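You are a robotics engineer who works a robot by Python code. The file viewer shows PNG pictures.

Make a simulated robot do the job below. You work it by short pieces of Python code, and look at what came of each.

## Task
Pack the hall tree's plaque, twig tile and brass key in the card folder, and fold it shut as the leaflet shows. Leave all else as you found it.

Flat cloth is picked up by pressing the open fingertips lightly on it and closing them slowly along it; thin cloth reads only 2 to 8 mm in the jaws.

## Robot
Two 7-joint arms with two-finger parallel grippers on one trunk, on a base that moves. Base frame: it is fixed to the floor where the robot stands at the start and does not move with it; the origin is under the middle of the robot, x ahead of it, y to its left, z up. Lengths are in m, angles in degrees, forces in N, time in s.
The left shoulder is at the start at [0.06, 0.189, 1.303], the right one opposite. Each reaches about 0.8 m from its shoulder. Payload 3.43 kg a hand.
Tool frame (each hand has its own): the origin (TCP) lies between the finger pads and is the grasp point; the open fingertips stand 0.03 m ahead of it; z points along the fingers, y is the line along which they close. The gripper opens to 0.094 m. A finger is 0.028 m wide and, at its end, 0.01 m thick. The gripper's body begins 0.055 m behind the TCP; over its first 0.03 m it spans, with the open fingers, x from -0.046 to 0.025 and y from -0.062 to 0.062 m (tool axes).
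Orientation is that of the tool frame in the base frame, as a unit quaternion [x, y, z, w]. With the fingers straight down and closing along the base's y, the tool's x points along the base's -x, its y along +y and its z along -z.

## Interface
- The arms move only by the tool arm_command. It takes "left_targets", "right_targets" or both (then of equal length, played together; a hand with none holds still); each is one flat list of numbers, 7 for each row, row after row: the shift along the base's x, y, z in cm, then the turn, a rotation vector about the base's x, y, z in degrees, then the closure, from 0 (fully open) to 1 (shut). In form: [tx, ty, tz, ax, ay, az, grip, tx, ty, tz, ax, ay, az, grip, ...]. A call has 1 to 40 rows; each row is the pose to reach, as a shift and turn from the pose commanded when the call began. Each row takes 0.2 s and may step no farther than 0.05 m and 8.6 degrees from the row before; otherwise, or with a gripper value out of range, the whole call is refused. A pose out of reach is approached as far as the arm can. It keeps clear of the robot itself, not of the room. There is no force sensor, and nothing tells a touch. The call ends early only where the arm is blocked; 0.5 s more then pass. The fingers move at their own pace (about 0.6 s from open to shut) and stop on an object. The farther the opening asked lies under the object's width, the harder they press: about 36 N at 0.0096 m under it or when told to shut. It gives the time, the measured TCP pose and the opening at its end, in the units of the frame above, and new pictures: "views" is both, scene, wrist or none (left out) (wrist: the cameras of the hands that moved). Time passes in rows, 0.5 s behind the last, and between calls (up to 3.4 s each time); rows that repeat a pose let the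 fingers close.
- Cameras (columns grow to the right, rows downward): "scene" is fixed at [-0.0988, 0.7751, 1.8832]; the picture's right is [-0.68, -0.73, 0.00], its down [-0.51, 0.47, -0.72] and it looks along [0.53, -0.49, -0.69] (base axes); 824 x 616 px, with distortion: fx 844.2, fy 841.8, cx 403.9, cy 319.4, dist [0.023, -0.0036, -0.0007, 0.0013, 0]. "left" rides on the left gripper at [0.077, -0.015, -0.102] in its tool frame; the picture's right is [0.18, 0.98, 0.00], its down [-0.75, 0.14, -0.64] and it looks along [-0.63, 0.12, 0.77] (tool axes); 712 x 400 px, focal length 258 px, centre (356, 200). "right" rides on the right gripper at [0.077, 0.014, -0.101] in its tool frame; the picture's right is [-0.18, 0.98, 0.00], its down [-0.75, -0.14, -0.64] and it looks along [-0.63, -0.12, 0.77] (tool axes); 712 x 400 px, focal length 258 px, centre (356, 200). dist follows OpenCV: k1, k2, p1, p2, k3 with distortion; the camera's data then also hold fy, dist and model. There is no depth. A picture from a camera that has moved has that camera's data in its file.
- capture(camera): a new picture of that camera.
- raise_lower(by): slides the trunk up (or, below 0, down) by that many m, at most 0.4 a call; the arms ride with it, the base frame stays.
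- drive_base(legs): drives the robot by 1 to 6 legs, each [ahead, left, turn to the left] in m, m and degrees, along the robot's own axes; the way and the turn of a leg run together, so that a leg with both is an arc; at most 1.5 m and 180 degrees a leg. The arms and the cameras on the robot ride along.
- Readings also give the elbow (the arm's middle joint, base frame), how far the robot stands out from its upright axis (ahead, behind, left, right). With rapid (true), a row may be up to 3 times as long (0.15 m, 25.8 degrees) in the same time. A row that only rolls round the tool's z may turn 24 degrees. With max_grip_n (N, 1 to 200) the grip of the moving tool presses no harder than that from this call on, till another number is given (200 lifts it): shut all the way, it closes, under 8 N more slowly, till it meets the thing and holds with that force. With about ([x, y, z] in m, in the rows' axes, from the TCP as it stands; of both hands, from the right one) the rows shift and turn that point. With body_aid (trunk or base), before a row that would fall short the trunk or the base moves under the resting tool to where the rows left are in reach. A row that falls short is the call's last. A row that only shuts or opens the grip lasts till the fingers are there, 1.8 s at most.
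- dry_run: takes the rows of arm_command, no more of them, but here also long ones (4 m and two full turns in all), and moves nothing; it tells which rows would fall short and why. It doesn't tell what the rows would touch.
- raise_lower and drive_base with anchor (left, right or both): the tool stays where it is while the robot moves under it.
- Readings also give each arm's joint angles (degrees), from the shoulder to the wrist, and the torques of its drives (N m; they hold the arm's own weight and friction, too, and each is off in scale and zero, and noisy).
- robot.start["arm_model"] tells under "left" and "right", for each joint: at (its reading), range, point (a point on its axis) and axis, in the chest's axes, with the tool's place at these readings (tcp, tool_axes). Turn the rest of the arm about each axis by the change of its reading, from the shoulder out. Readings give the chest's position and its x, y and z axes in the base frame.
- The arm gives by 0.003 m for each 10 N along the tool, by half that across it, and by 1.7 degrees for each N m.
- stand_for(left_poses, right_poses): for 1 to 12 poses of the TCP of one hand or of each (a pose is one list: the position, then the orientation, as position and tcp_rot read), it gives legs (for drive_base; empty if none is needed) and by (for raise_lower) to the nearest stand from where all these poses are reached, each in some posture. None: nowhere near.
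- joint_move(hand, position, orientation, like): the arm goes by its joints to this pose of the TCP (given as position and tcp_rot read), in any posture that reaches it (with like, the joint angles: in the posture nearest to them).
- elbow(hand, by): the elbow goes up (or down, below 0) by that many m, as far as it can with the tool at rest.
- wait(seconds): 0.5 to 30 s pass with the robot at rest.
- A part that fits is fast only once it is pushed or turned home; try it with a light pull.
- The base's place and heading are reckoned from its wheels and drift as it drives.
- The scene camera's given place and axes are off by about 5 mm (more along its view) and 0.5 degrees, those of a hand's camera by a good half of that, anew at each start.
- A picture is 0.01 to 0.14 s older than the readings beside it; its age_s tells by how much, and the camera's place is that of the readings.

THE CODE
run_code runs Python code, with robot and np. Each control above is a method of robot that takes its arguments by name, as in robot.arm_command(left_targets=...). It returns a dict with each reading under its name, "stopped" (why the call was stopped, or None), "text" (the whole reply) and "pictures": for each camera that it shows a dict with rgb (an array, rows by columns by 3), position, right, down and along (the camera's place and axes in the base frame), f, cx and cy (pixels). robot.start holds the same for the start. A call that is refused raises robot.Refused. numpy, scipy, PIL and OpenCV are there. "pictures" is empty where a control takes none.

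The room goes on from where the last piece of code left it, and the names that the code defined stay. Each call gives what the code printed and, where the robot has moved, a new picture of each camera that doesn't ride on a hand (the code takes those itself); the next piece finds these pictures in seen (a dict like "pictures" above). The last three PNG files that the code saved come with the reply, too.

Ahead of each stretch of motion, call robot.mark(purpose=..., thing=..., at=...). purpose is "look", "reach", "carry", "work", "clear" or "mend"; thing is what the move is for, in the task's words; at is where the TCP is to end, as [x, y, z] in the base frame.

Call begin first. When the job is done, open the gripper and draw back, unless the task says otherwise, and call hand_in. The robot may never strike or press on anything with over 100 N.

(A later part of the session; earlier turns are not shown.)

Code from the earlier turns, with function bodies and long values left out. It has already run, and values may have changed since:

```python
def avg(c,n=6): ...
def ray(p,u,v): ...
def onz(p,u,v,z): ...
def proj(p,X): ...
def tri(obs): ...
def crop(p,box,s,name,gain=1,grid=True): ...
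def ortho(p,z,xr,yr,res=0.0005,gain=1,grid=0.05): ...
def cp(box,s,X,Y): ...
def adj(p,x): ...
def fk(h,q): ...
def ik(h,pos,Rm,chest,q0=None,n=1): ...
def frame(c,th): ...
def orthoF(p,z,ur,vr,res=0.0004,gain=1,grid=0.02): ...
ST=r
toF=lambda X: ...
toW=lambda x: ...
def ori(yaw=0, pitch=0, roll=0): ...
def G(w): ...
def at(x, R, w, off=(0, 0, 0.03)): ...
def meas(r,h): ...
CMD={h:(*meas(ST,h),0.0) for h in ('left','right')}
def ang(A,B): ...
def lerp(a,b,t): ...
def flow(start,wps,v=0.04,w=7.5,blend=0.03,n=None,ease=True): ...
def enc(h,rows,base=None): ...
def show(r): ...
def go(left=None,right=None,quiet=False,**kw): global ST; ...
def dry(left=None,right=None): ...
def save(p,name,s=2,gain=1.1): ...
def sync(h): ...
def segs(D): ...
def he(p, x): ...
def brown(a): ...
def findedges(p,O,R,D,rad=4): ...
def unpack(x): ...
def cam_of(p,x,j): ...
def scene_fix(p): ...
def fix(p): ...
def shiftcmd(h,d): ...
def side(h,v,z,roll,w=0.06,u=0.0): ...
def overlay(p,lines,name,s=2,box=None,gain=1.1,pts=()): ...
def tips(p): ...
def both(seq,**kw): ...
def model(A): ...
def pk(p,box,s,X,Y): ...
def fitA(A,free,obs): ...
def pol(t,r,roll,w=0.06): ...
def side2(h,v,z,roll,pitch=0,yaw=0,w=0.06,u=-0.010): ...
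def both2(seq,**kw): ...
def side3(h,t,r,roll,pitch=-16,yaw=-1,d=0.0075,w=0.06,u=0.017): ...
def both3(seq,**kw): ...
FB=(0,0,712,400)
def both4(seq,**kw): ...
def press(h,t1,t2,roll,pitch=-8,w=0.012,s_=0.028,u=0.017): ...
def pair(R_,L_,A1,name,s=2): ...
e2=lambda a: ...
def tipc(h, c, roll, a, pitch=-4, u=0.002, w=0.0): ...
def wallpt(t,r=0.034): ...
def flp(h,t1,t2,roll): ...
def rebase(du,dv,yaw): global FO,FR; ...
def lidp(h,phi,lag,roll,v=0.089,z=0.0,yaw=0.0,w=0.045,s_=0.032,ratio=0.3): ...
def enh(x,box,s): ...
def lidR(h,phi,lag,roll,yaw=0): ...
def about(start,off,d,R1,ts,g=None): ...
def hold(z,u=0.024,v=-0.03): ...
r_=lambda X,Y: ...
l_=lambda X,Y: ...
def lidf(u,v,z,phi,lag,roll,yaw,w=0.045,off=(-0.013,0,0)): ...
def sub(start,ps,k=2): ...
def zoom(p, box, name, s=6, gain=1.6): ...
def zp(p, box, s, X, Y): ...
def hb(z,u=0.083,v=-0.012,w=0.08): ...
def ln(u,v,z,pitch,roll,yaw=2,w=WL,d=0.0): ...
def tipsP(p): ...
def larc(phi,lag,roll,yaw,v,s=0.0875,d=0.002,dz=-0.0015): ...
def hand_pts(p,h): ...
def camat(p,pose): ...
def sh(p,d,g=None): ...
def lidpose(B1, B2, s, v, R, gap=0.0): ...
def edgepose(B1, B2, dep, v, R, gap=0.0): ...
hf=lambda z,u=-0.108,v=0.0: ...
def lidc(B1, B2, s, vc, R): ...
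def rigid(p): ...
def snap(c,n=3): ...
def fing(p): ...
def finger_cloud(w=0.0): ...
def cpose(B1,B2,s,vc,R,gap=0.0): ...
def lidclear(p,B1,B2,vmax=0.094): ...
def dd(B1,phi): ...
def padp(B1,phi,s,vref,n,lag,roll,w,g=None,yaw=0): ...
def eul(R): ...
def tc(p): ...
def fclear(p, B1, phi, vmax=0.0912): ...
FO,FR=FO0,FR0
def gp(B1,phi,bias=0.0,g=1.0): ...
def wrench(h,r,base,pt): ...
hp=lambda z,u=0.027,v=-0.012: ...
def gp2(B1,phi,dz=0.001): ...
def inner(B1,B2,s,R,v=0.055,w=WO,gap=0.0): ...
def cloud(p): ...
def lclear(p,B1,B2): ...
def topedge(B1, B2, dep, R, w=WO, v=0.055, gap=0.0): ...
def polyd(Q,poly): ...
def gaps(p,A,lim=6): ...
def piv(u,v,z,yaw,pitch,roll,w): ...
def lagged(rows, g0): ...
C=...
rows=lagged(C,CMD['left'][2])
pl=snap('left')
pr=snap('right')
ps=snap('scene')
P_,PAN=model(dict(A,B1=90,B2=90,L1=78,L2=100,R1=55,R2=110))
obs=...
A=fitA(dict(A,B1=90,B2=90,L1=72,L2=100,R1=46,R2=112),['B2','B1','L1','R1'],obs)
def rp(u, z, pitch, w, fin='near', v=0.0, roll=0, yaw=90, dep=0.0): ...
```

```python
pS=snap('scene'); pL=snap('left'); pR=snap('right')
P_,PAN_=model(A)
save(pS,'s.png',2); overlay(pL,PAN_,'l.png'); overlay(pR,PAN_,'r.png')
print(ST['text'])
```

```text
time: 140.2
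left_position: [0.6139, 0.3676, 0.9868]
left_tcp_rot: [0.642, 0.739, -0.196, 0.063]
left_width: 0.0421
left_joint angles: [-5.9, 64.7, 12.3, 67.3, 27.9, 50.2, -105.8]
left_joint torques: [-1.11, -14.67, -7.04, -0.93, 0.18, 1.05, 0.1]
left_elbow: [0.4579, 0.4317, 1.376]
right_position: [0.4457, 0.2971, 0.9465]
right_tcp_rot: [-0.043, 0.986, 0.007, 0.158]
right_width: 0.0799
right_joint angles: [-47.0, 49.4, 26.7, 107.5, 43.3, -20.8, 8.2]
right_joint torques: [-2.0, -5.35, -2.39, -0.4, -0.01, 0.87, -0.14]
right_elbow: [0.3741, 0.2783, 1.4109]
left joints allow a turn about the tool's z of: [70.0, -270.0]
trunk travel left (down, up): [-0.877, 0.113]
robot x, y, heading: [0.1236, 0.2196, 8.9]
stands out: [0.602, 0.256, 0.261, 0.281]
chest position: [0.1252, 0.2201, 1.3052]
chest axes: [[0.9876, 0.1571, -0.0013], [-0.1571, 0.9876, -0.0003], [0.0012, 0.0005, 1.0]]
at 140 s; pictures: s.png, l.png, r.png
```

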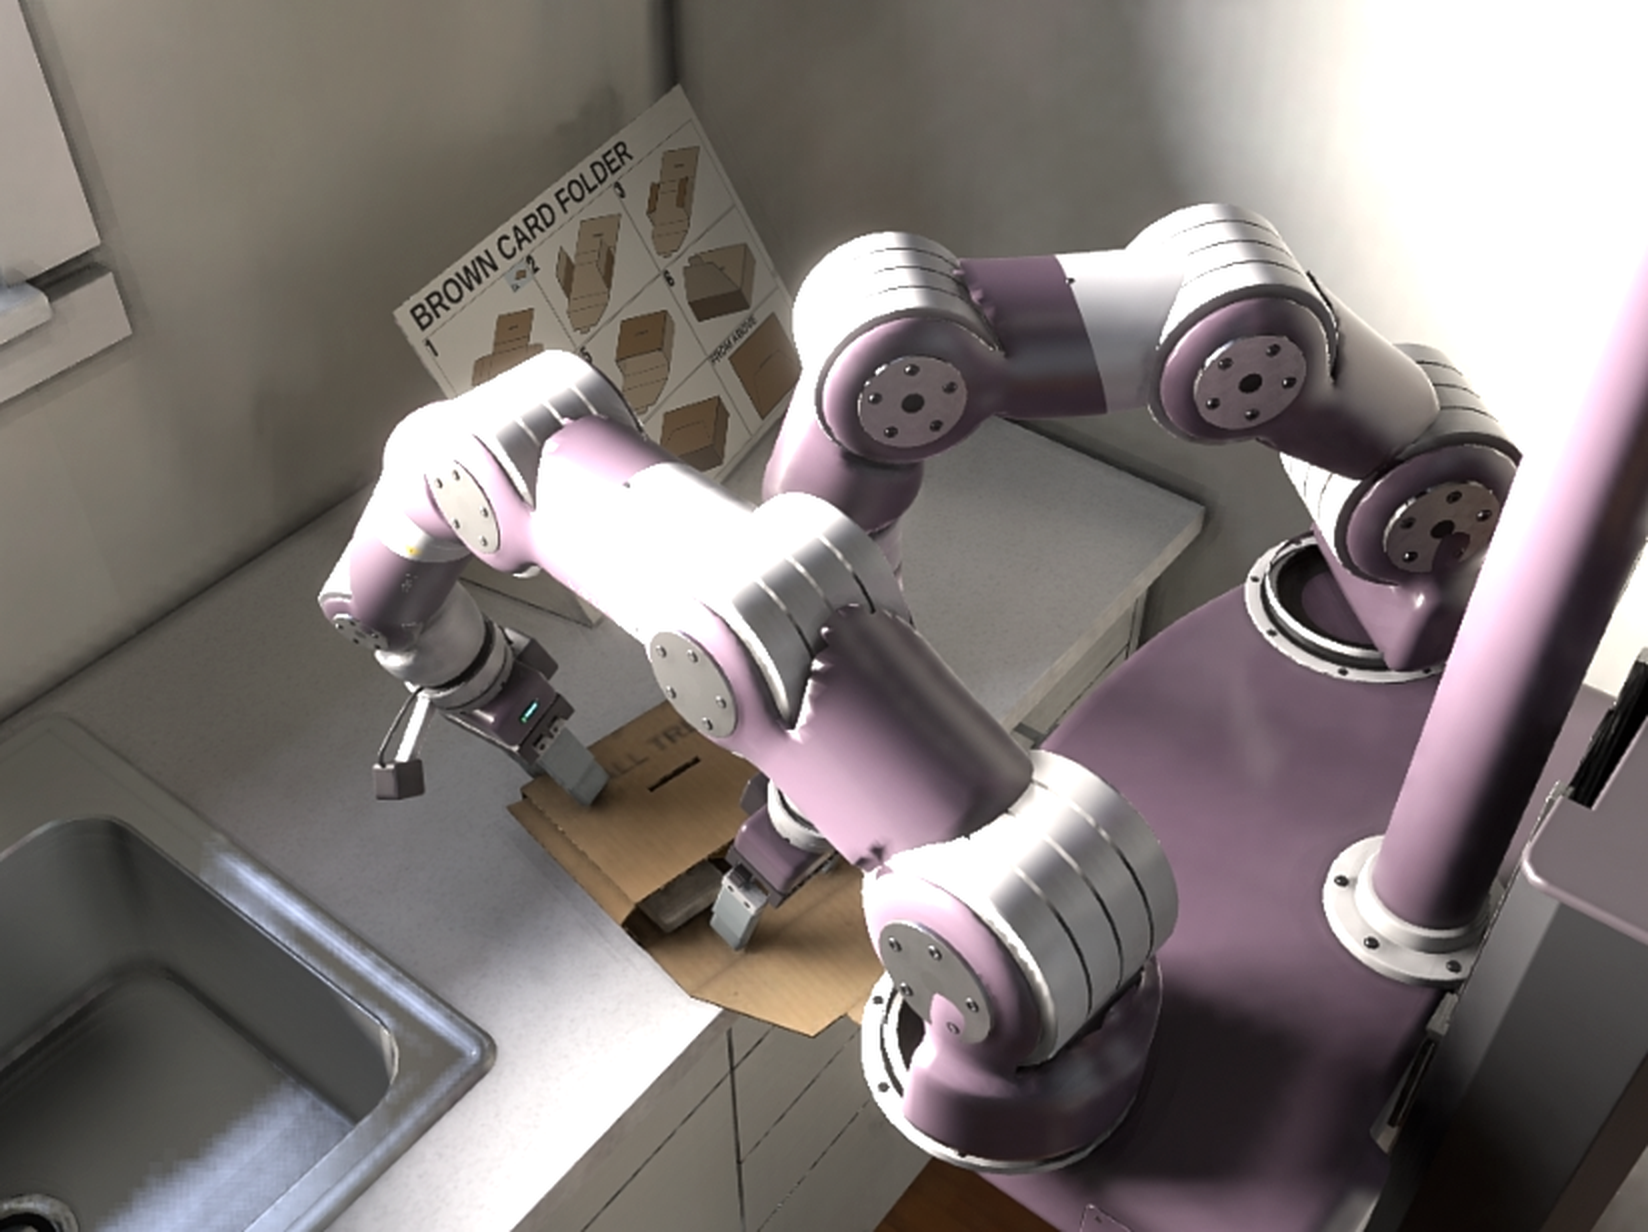

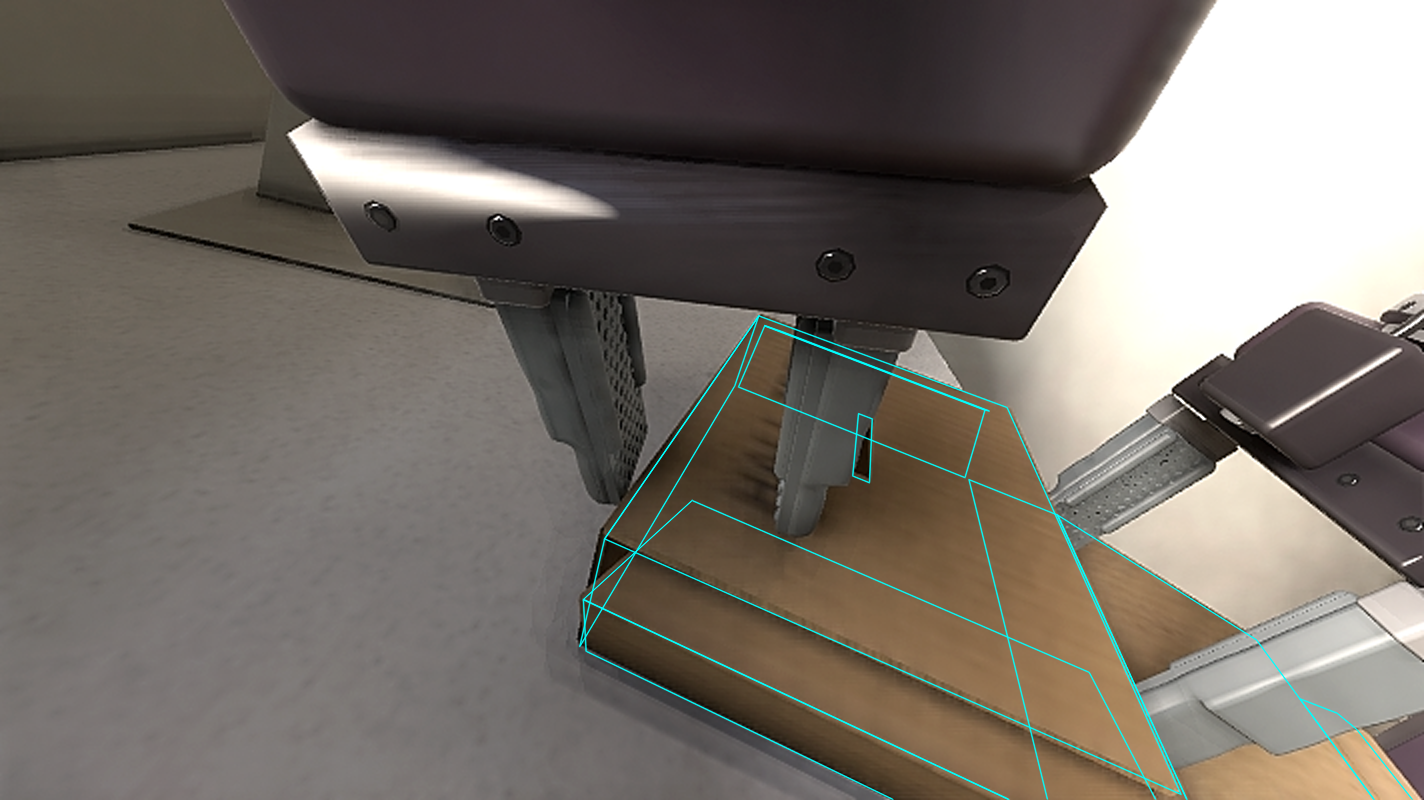

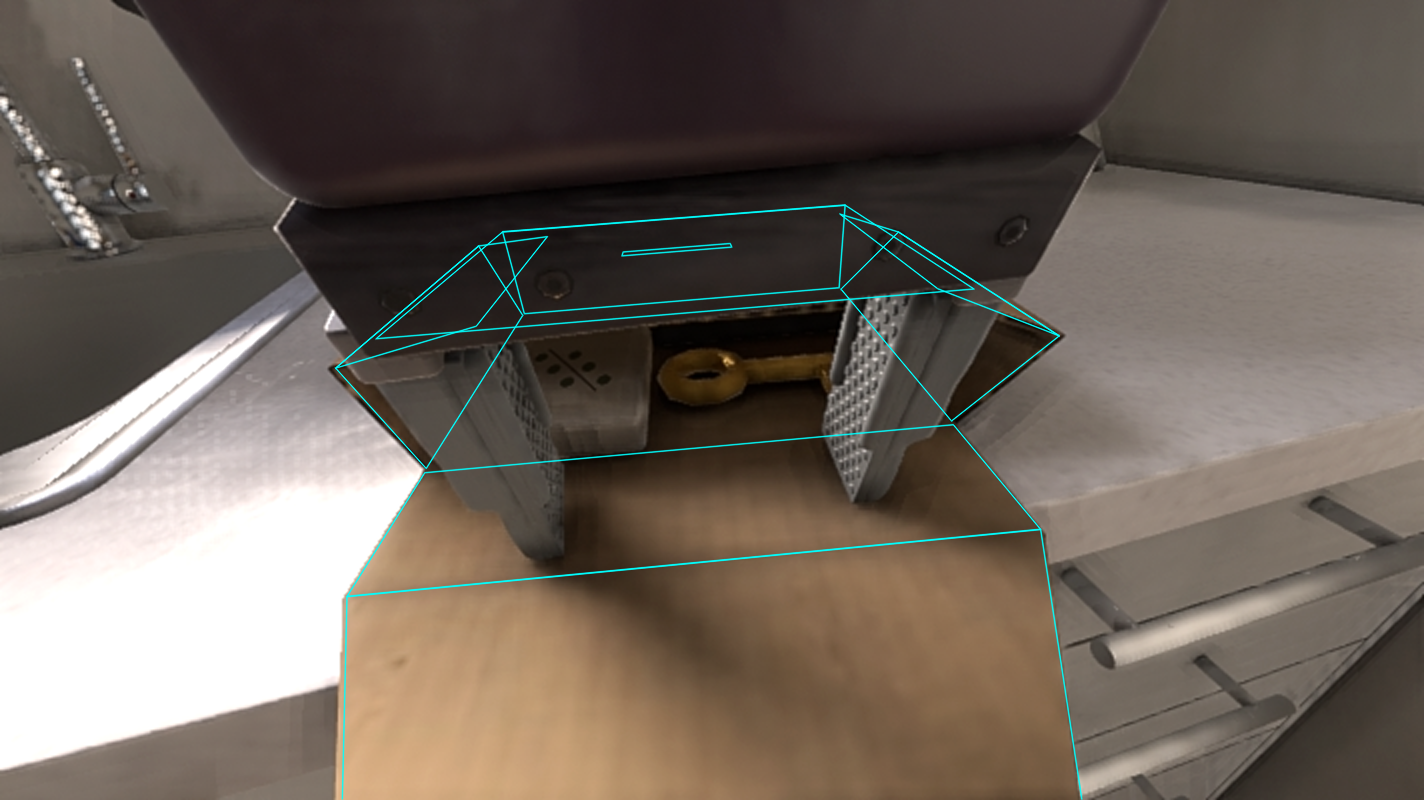

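```python
def two(un,zn,uf,zf,v=0.0,roll=0):
    # near pad's tip edge at (un,zn), far finger's lowest tip edge at height zf near uf  [mm]
    for k in range(4):
        zi=zf if k==0 else zf+max(0,-7.5*np.sin(np.radians(p)))
        p=np.degrees(np.arctan2(zi-zn,uf-un)); w=np.hypot(zi-zn,uf-un)
    return rp(un/1000,zn/1000,p,w/1000,'near',v,roll),round(p,1),round(w,1)
for un,zn in[(-228,-6),(-220,-6),(-215,7),(-201,14),(-189,9.5),(-184,5)]:
    print(un,zn,two(un,zn,-156,0.5)[1:])
c=CMD['right']
up=sh(c,(0,0,0.014))
pre=rp(-0.230,0.010,5,0.072)
mid=lerp(up,pre,0.4); mid=(mid[0]+FR@np.array([-0.008,0,0.012]),lerp(up,pre,0.25)[1],mid[2])
rows=flow(c,[up,mid,pre],v=0.03,w=8,blend=0.015)
print(len(rows)); 
for p in rows: print(tc(p),eul(p[1]),gaps(p,A,12))
dry(right=rows+[rp(-0.222,-0.006,5,0.066),rp(-0.222,-0.008,8,0.066),rp(-0.222,-0.010,10,0.066)])
dry(right=rows+[two(-215,7,-156,.5)[0],two(-201,14,-156,.5)[0],two(-184,5,-156,.5)[0]])
```

```text
-228 -6 (np.float64(5.2), np.float64(72.3))
-220 -6 (np.float64(5.8), np.float64(64.3))
-215 7 (np.float64(-5.6), np.float64(59.3))
-201 14 (np.float64(-14.5), np.float64(46.5))
-189 9.5 (np.float64(-12.6), np.float64(33.8))
-184 5 (np.float64(-7.2), np.float64(28.2))
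13
[-100.6   -3.6    9.7] [ 8. 18.  2.] {'F1+': 5.4, 'F1-': 5.8, 'F2+': 5.5, 'zmin': 5.4}
[-116.9   -2.6   16.5] [16. 17.  3.] {'F2+': 11.2, 'zmin': 11.2}
[-132.6   -1.7   20.8] [23. 15.  3.] {'zmin': 14.8}
[-143.1   -1.    22. ] [31. 14.  3.] {'zmin': 15.5}
[-151.1   -0.6   21.7] [38. 13.  4.] {'zmin': 14.9}
[-157.8   -0.2   20.7] [46. 12.  4.] {'zmin': 13.8}
[-164.     0.    19.5] [53. 10.  3.] {'zmin': 12.6}
[-170.1    0.2   18.2] [60.  9.  3.] {'T+': 11.6, 'zmin': 11.6}
[-176.2    0.2   16.9] [68.  8.  2.] {'T+': 10.8, 'zmin': 10.7}
[-182.2    0.2   15.6] [75.  7.  2.] {'T+': 10.9, 'zmin': 10.1}
[-1.882e+02  1.000e-01  1.440e+01] [83.  6.  1.] {'T+': 11.3, 'zmin': 9.7}
[-192.4    0.    13.5] [88.  5.  0.] {'zmin': 9.5}
[-194.1   -0.    13.1] [90.  5. -0.] {'zmin': 9.4}
every row is in reach
every row is in reach
at 140 s; pictures: scene
```

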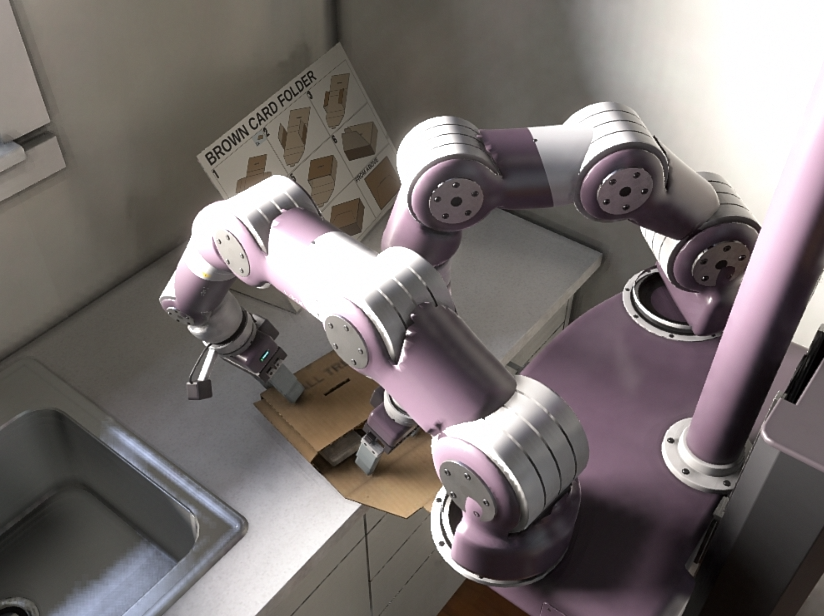

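```python
pre=rp(-0.230,0.004,8,0.072)
mid=lerp(up,pre,0.4); mid=(mid[0]+FR@np.array([-0.008,0,0.014]),lerp(up,pre,0.25)[1],mid[2])
ab=sh(pre,(-0.0,0,0.010))
rows=flow(c,[up,mid,ab,pre],v=0.03,w=8,blend=0.012)
print([gaps(p,A,5) for p in rows])
robot.mark(purpose='reach',thing='tab of the card folder',at=pre[0].tolist())
r=go(right=rows)
pL=snap('left'); pR=snap('right')
P_,PAN_=model(A)
overlay(pL,PAN_,'l.png'); overlay(pR,PAN_+fing(pR),'r.png')
```

```text
[{'zmin': 5.1}, {'zmin': 10.7}, {'zmin': 14.3}, {'zmin': 15.8}, {'zmin': 15.7}, {'zmin': 14.9}, {'zmin': 14.1}, {'zmin': 13.5}, {'zmin': 13.0}, {'zmin': 12.8}, {'zmin': 12.7}, {'zmin': 12.0}, {'zmin': 9.8}, {'zmin': 3.0}]
left tip [54.5 58.3 47. ] err [1.1 1.4 2.2] aerr [-0.3 -0.  -0.2] w 0.0415 q [-5.9, 64.8, 12.2, 67.3, 27.9, 50.6, -105.7] tq [-0.69, -15.49, -8.27, -2.39, 0.16, 0.29, 0.03]
right tip [-193.6    2.     9.7] err [0.8 1.9 0.7] aerr [ 0.3  0.2 -0.3] w 0.0728 q [-57.4, 52.3, 16.1, 119.5, 33.2, -13.2, -54.9] tq [-1.13, -12.51, -4.83, 0.15, 0.18, -0.19, -0.06]
at 143 s; pictures: scene, l.png, r.png
```

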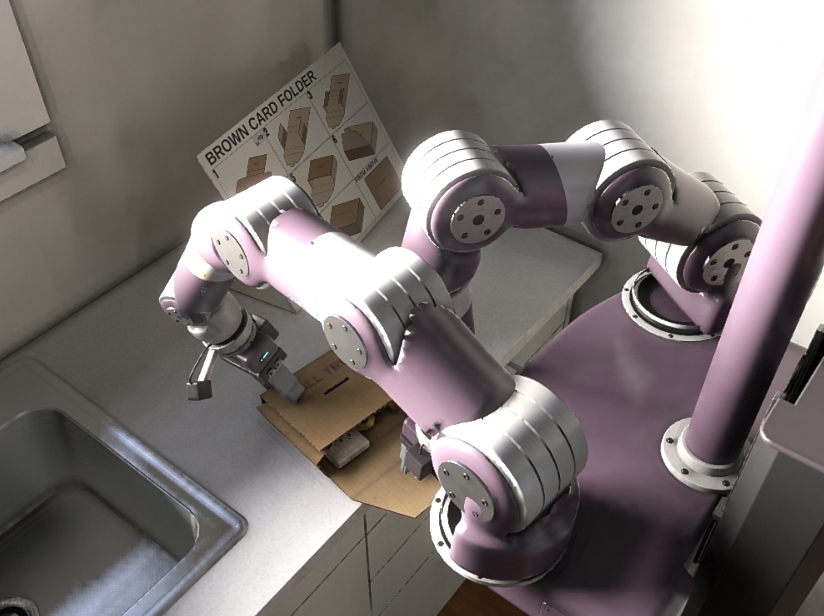

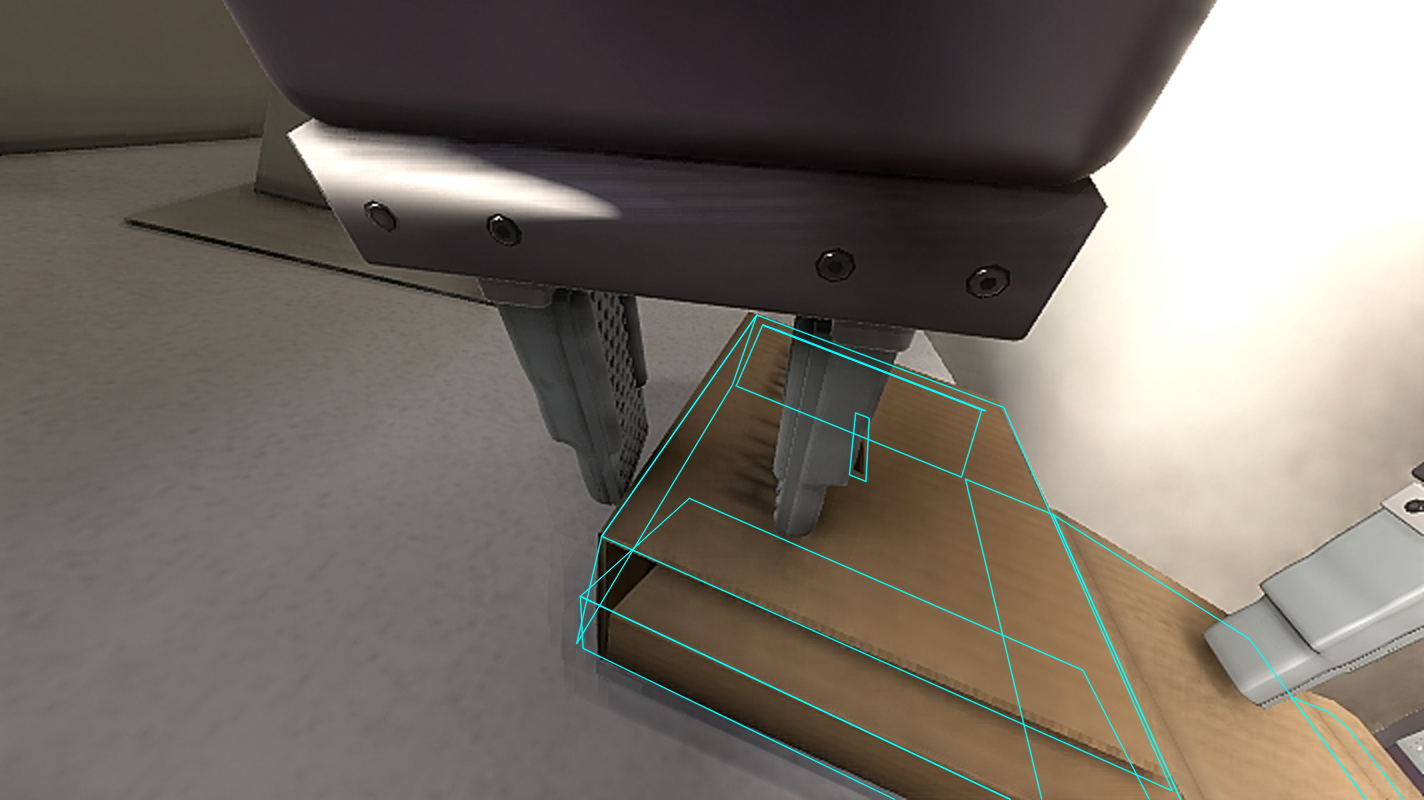

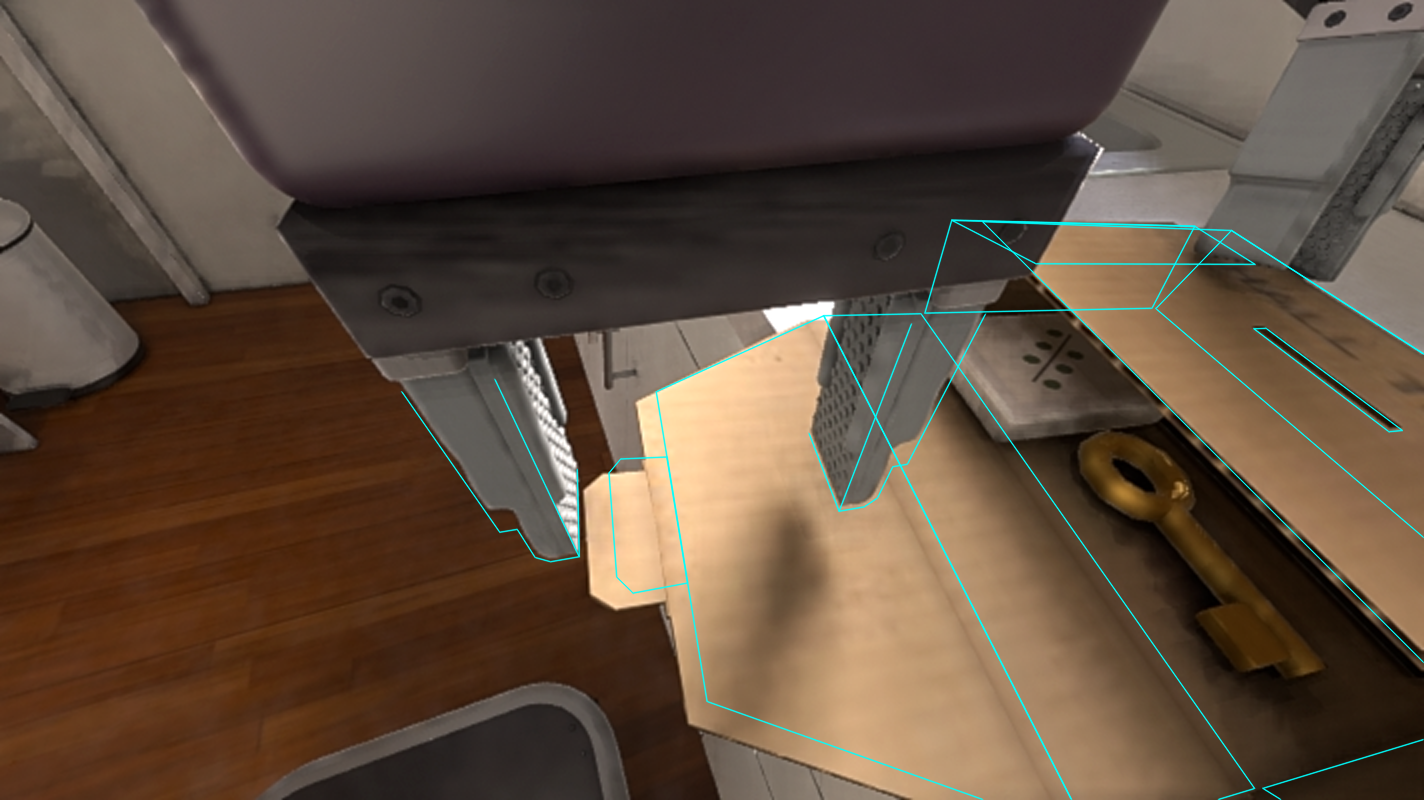

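```python
bR=(540,370,780,750); zoom(pR,bR,'a.png',6,1.0)
bL=(540,480,760,700); zoom(pL,bL,'b.png',8,2.2)
pS=snap('scene'); bS=(480,660,960,1060); zoom(pS,bS,'c.png',5,1.4)
```

```text
at 143 s; pictures: a.png, b.png, c.png
```

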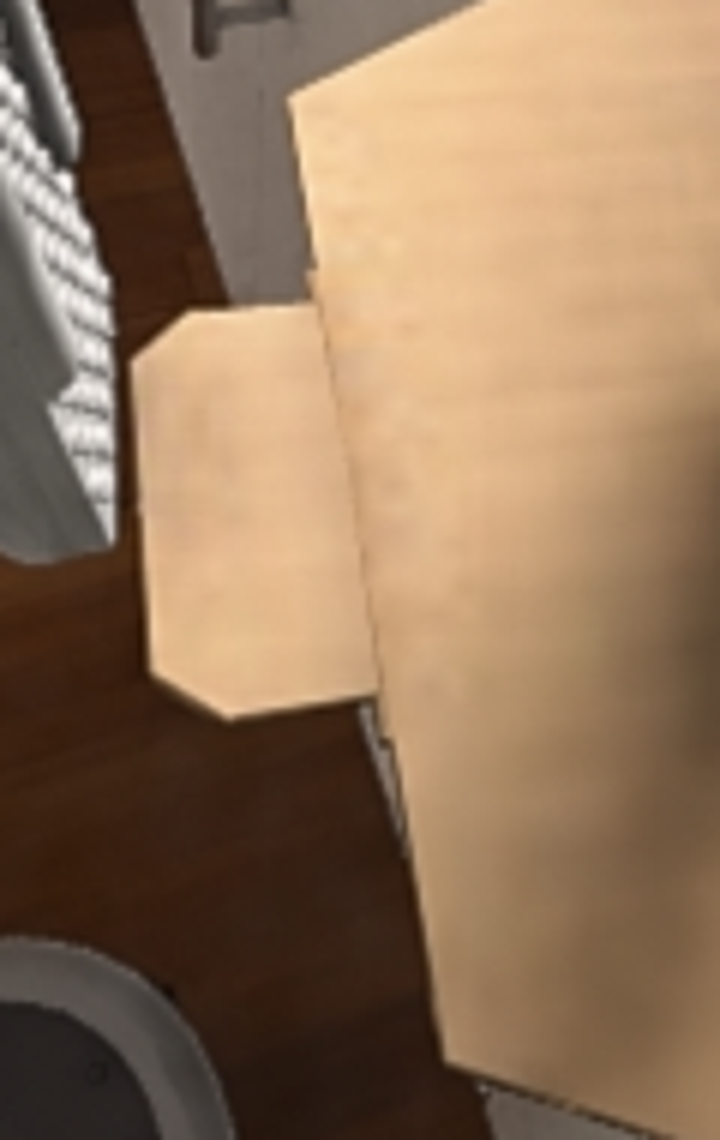

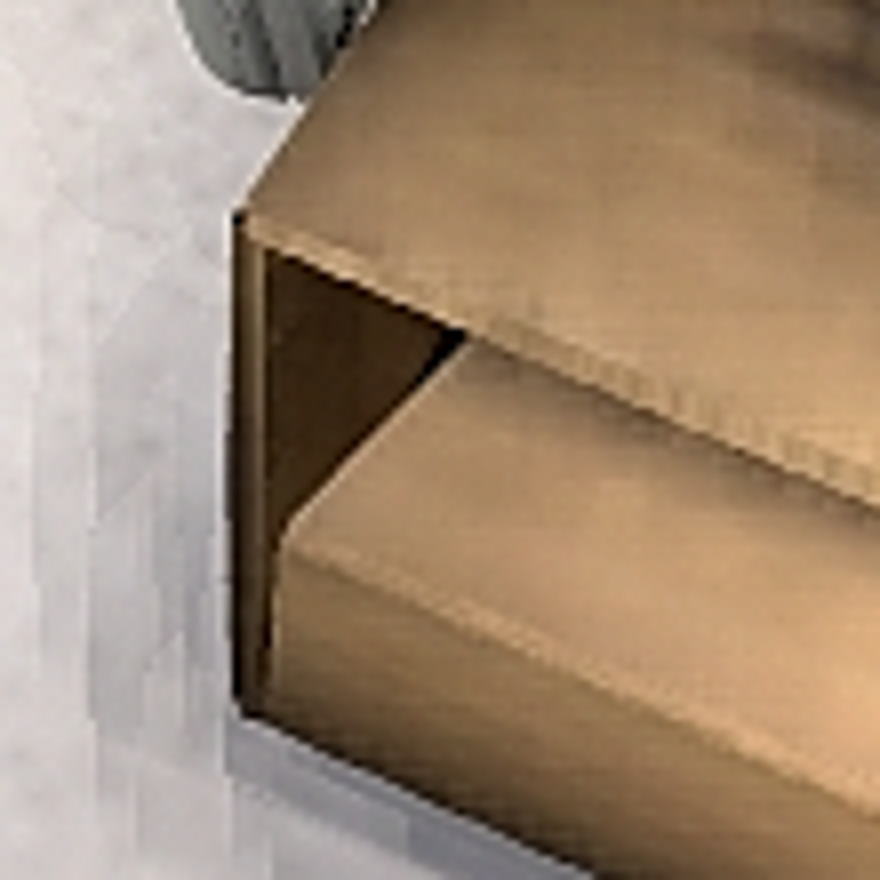

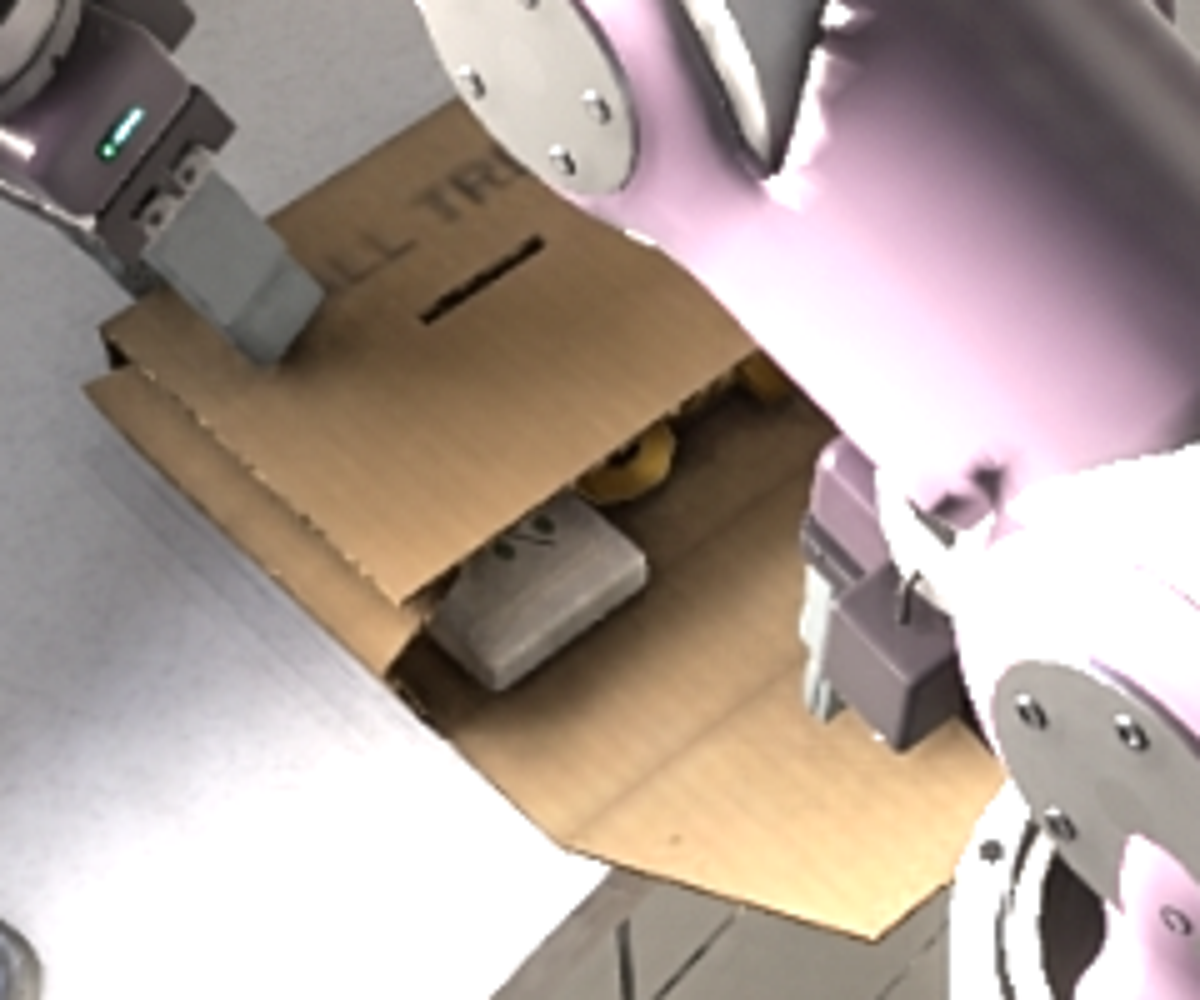

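```python
FB=(0,0,712,400)
obs=[('F2l',zp(pR,bR,6,289,97)),('F2r',zp(pR,bR,6,447,1058)),('T1l',zp(pR,bR,6,187,312)),('T2l',zp(pR,bR,6,131,360)),('T2r',zp(pR,bR,6,150,668)),('T1r',zp(pR,bR,6,228,715)),
('B0l',zp(pL,bL,8,252,712)),('B1l',zp(pL,bL,8,250,228)),('L1b',zp(pL,bL,8,285,537)),
('F1l',zp(pS,bS,5,565,847)),('F2l',zp(pS,bS,5,876,940)),('B2l',zp(pS,bS,5,400,606)),('B1l',zp(pS,bS,5,103,335)),('L1b',zp(pS,bS,5,83,388)),('L1f',zp(pS,bS,5,385,677))]
B=fitA(A,['u','v','yaw','B1','B2','L1','F2'],obs)
B2=fitA(A,['u','v','yaw','B1','B2','L1','F2','F3'],obs)
P_,PAN_=model(B)
print({k:(P_[k]*1000).round(1) for k in['T2l','T2r','T0l','T0r','S0l','S1l','B2l']})
overlay(pL,PAN_,'l.png'); overlay(pR,PAN_+fing(pR),'r.png')
```

```text
{'u': -6.6, 'v': -1.1, 'yaw': 1.0, 'B1': 80.3, 'B2': 99.0, 'L1': 71.4, 'F2': 0.8} res [-0.3  1.2  0.8 -2.1  1.5  1.6 -1.7  2.2 -1.9 -1.6  2.5 -2.1  0.9  0.9
 -0.3 -1.4 -0.2 -0.1 -2.6  0.5 -1.9  1.8 -1.   0.1 -1.  -1.5 -0.4 -0.8
 -0.9 -0.6]
{'u': -6.6, 'v': -1.1, 'yaw': 1.0, 'B1': 80.3, 'B2': 99.0, 'L1': 71.4, 'F2': 1.3, 'F3': -3.5} res [-0.3  1.8  0.8 -1.8  1.5  1.5 -1.7  1.9 -1.9 -1.8  2.6 -2.2  0.8  0.9
 -0.3 -1.4 -0.3 -0.1 -2.6  0.6 -1.9  1.6 -1.   0.1 -1.  -1.5 -0.4 -0.8
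 -1.  -0.6]
{'T2l': array([-227. ,   12.1,    0.4]), 'T2r': array([-226.4,  -21.9,    0.4]), 'T0l': array([-2.08e+02,  1.67e+01,  1.00e-01]), 'T0r': array([-2.073e+02, -2.590e+01,  1.000e-01]), 'S0l': array([11.6, 22.4, 45.1]), 'S1l': array([ 5.6, 22.3, 45.1]), 'B2l': array([-66.3,  89.1,  46. ])}
at 143 s; pictures: l.png, r.png
```

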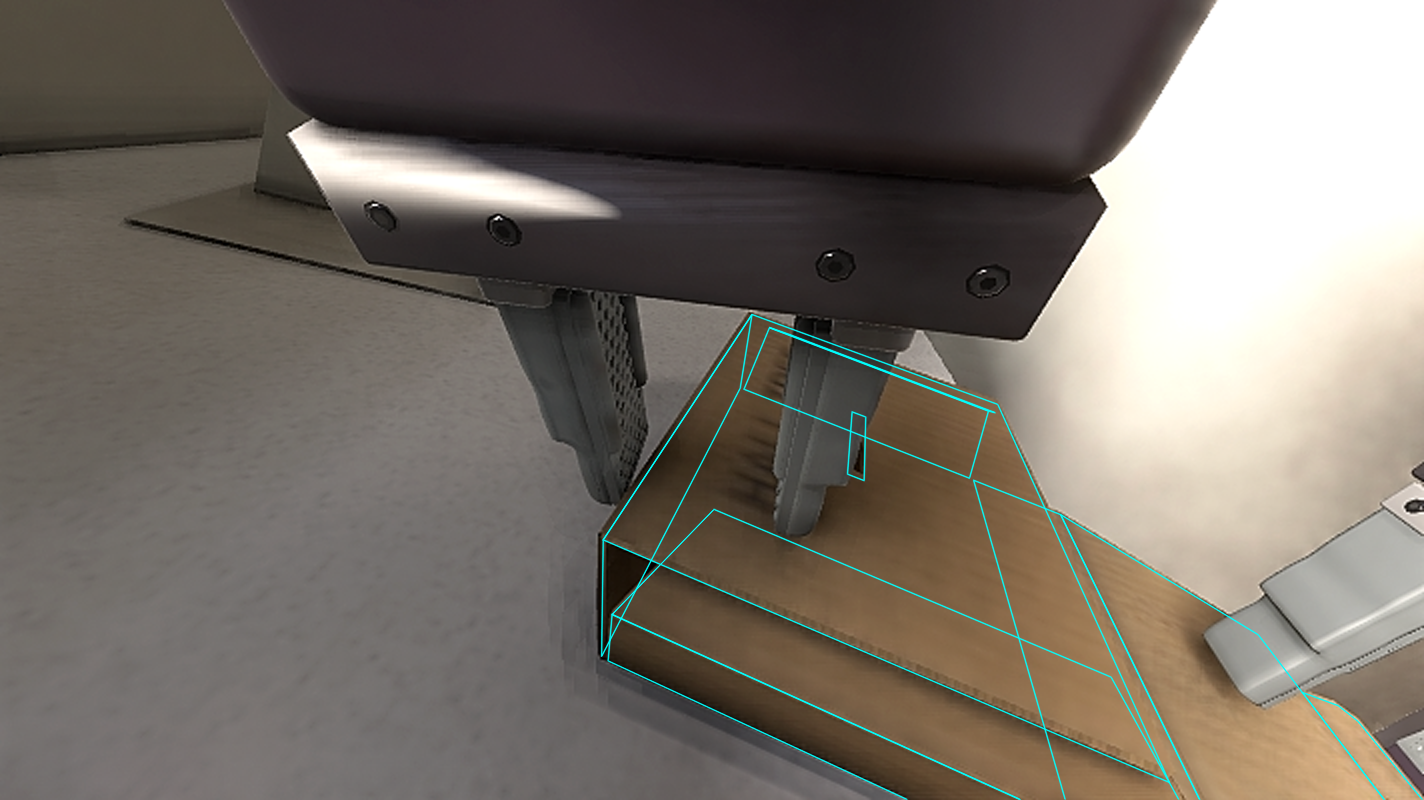

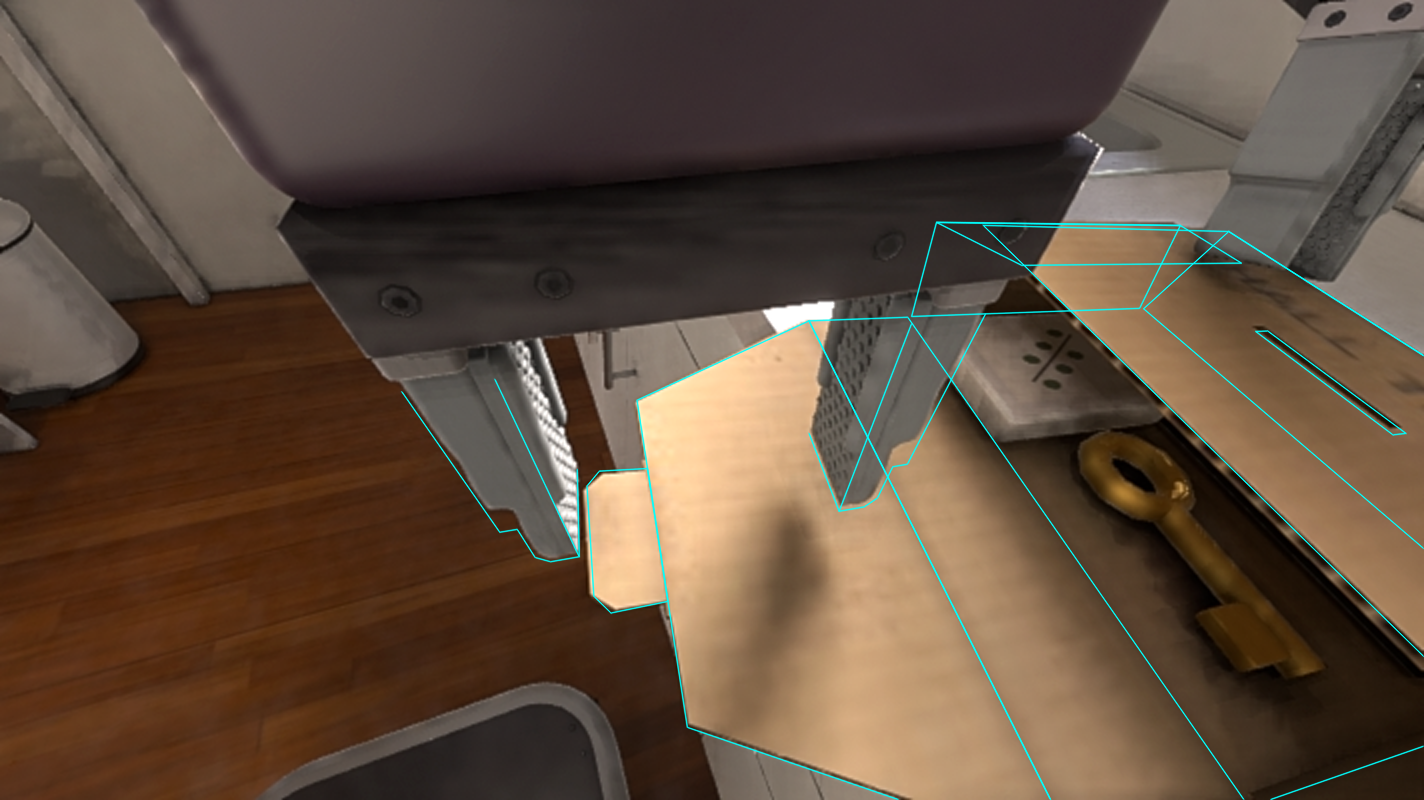

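```python
rebase(B['u'],B['v'],B['yaw'])
A=dict(B,u=0,v=0,yaw=0,F2=0)
def nearpose(un,zn,w,zf=-0.3,v=-0.001):
    p=0
    for k in range(5):
        zi=zf+max(0,-7.5*np.sin(np.radians(p))); p=np.degrees(np.arcsin((zi-zn)/w))
    return rp(un/1000,zn/1000,p,w/1000,'near',v),p
def tabrow(phi,w,push=1.7,d=5.5):
    f=np.radians(phi); C=np.array([-201.1-19*np.cos(f)+push,-1+19*np.sin(f)]); p=0
    for k in range(6):
        un,zn=C+d*np.array([np.sin(np.radians(p)),-np.cos(np.radians(p))]); ps,p=nearpose(un,zn,w)
    print(phi,round(un,1),round(zn,1),round(p,1),'far u',round(un+w*np.cos(np.radians(p)),1))
    return ps
c=CMD['right']; print(tc(c),eul(c[1]),tipsP(c).round(1))
rows=[rp(-0.224,0.0,6.5,0.072,v=-0.0005),nearpose(-223.8,-6.5,72)[0],nearpose(-221.5,-6.5,72)[0],tabrow(0,68.4),tabrow(10,68.4),tabrow(22,68.4),tabrow(36,64.8),tabrow(50,61.2),tabrow(62,57.6)]
rows=lagged(rows,c[2])
dry(right=rows)
```

```text
[-187.7    4.4    9. ] [89.  8. -0.] [[-151.8   17.8   14. ]
 [-144.4   17.6   15.1]
 [-223.1   19.     4. ]
 [-230.5   19.1    3. ]
 [-152.3  -10.2   14. ]
 [-144.9  -10.4   15.1]
 [-223.6   -9.     4. ]
 [-231.    -8.9    3. ]]
0 -217.9 -6.5 5.2 far u -149.8
10 -217.9 -3.2 2.4 far u -149.5
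22 -217.1 0.6 -0.7 far u -148.7
36 -215.2 4.7 -4.0 far u -150.5
50 -212.3 8.1 -7.0 far u -151.5
62 -209.2 10.4 -9.4 far u -152.4
every row is in reach
at 143 s; pictures: scene
```

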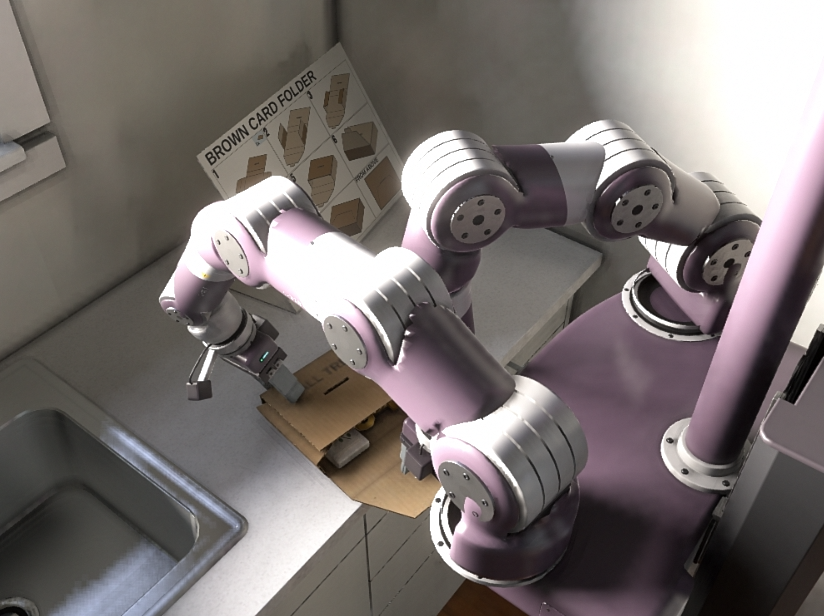

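```python
robot.mark(purpose='work',thing='tab of the card folder',at=rows[-1][0].tolist())
r=go(right=rows)
pL=snap('left'); pR=snap('right')
A['F3']=62
P_,PAN_=model(A)
overlay(pL,PAN_,'l.png'); overlay(pR,PAN_+fing(pR),'r.png'); zoom(pR,(480,340,940,740),'a.png',5,1.0)
```

```text
left tip [59.9 57.1 47.1] err [-1.   0.1  2.3] aerr [-0.3  0.1 -0.2] w 0.0415 q [-5.9, 66.9, 6.0, 71.9, 28.1, 50.2, -106.0] tq [-0.45, -16.19, -8.55, -2.99, 0.11, 0.26, 0.06]
right tip [-181.8   -2.2    6.4] err [-1.1 -1.3  0.8] aerr [ 0.3 -0.2  0.2] w 0.0575 q [-44.1, 26.6, 62.4, 80.1, -154.6, -17.9, 118.4] tq [-1.65, -9.67, -6.04, -1.12, 0.2, -0.3, -0.05]
at 147 s; pictures: scene, l.png, r.png, a.png
```

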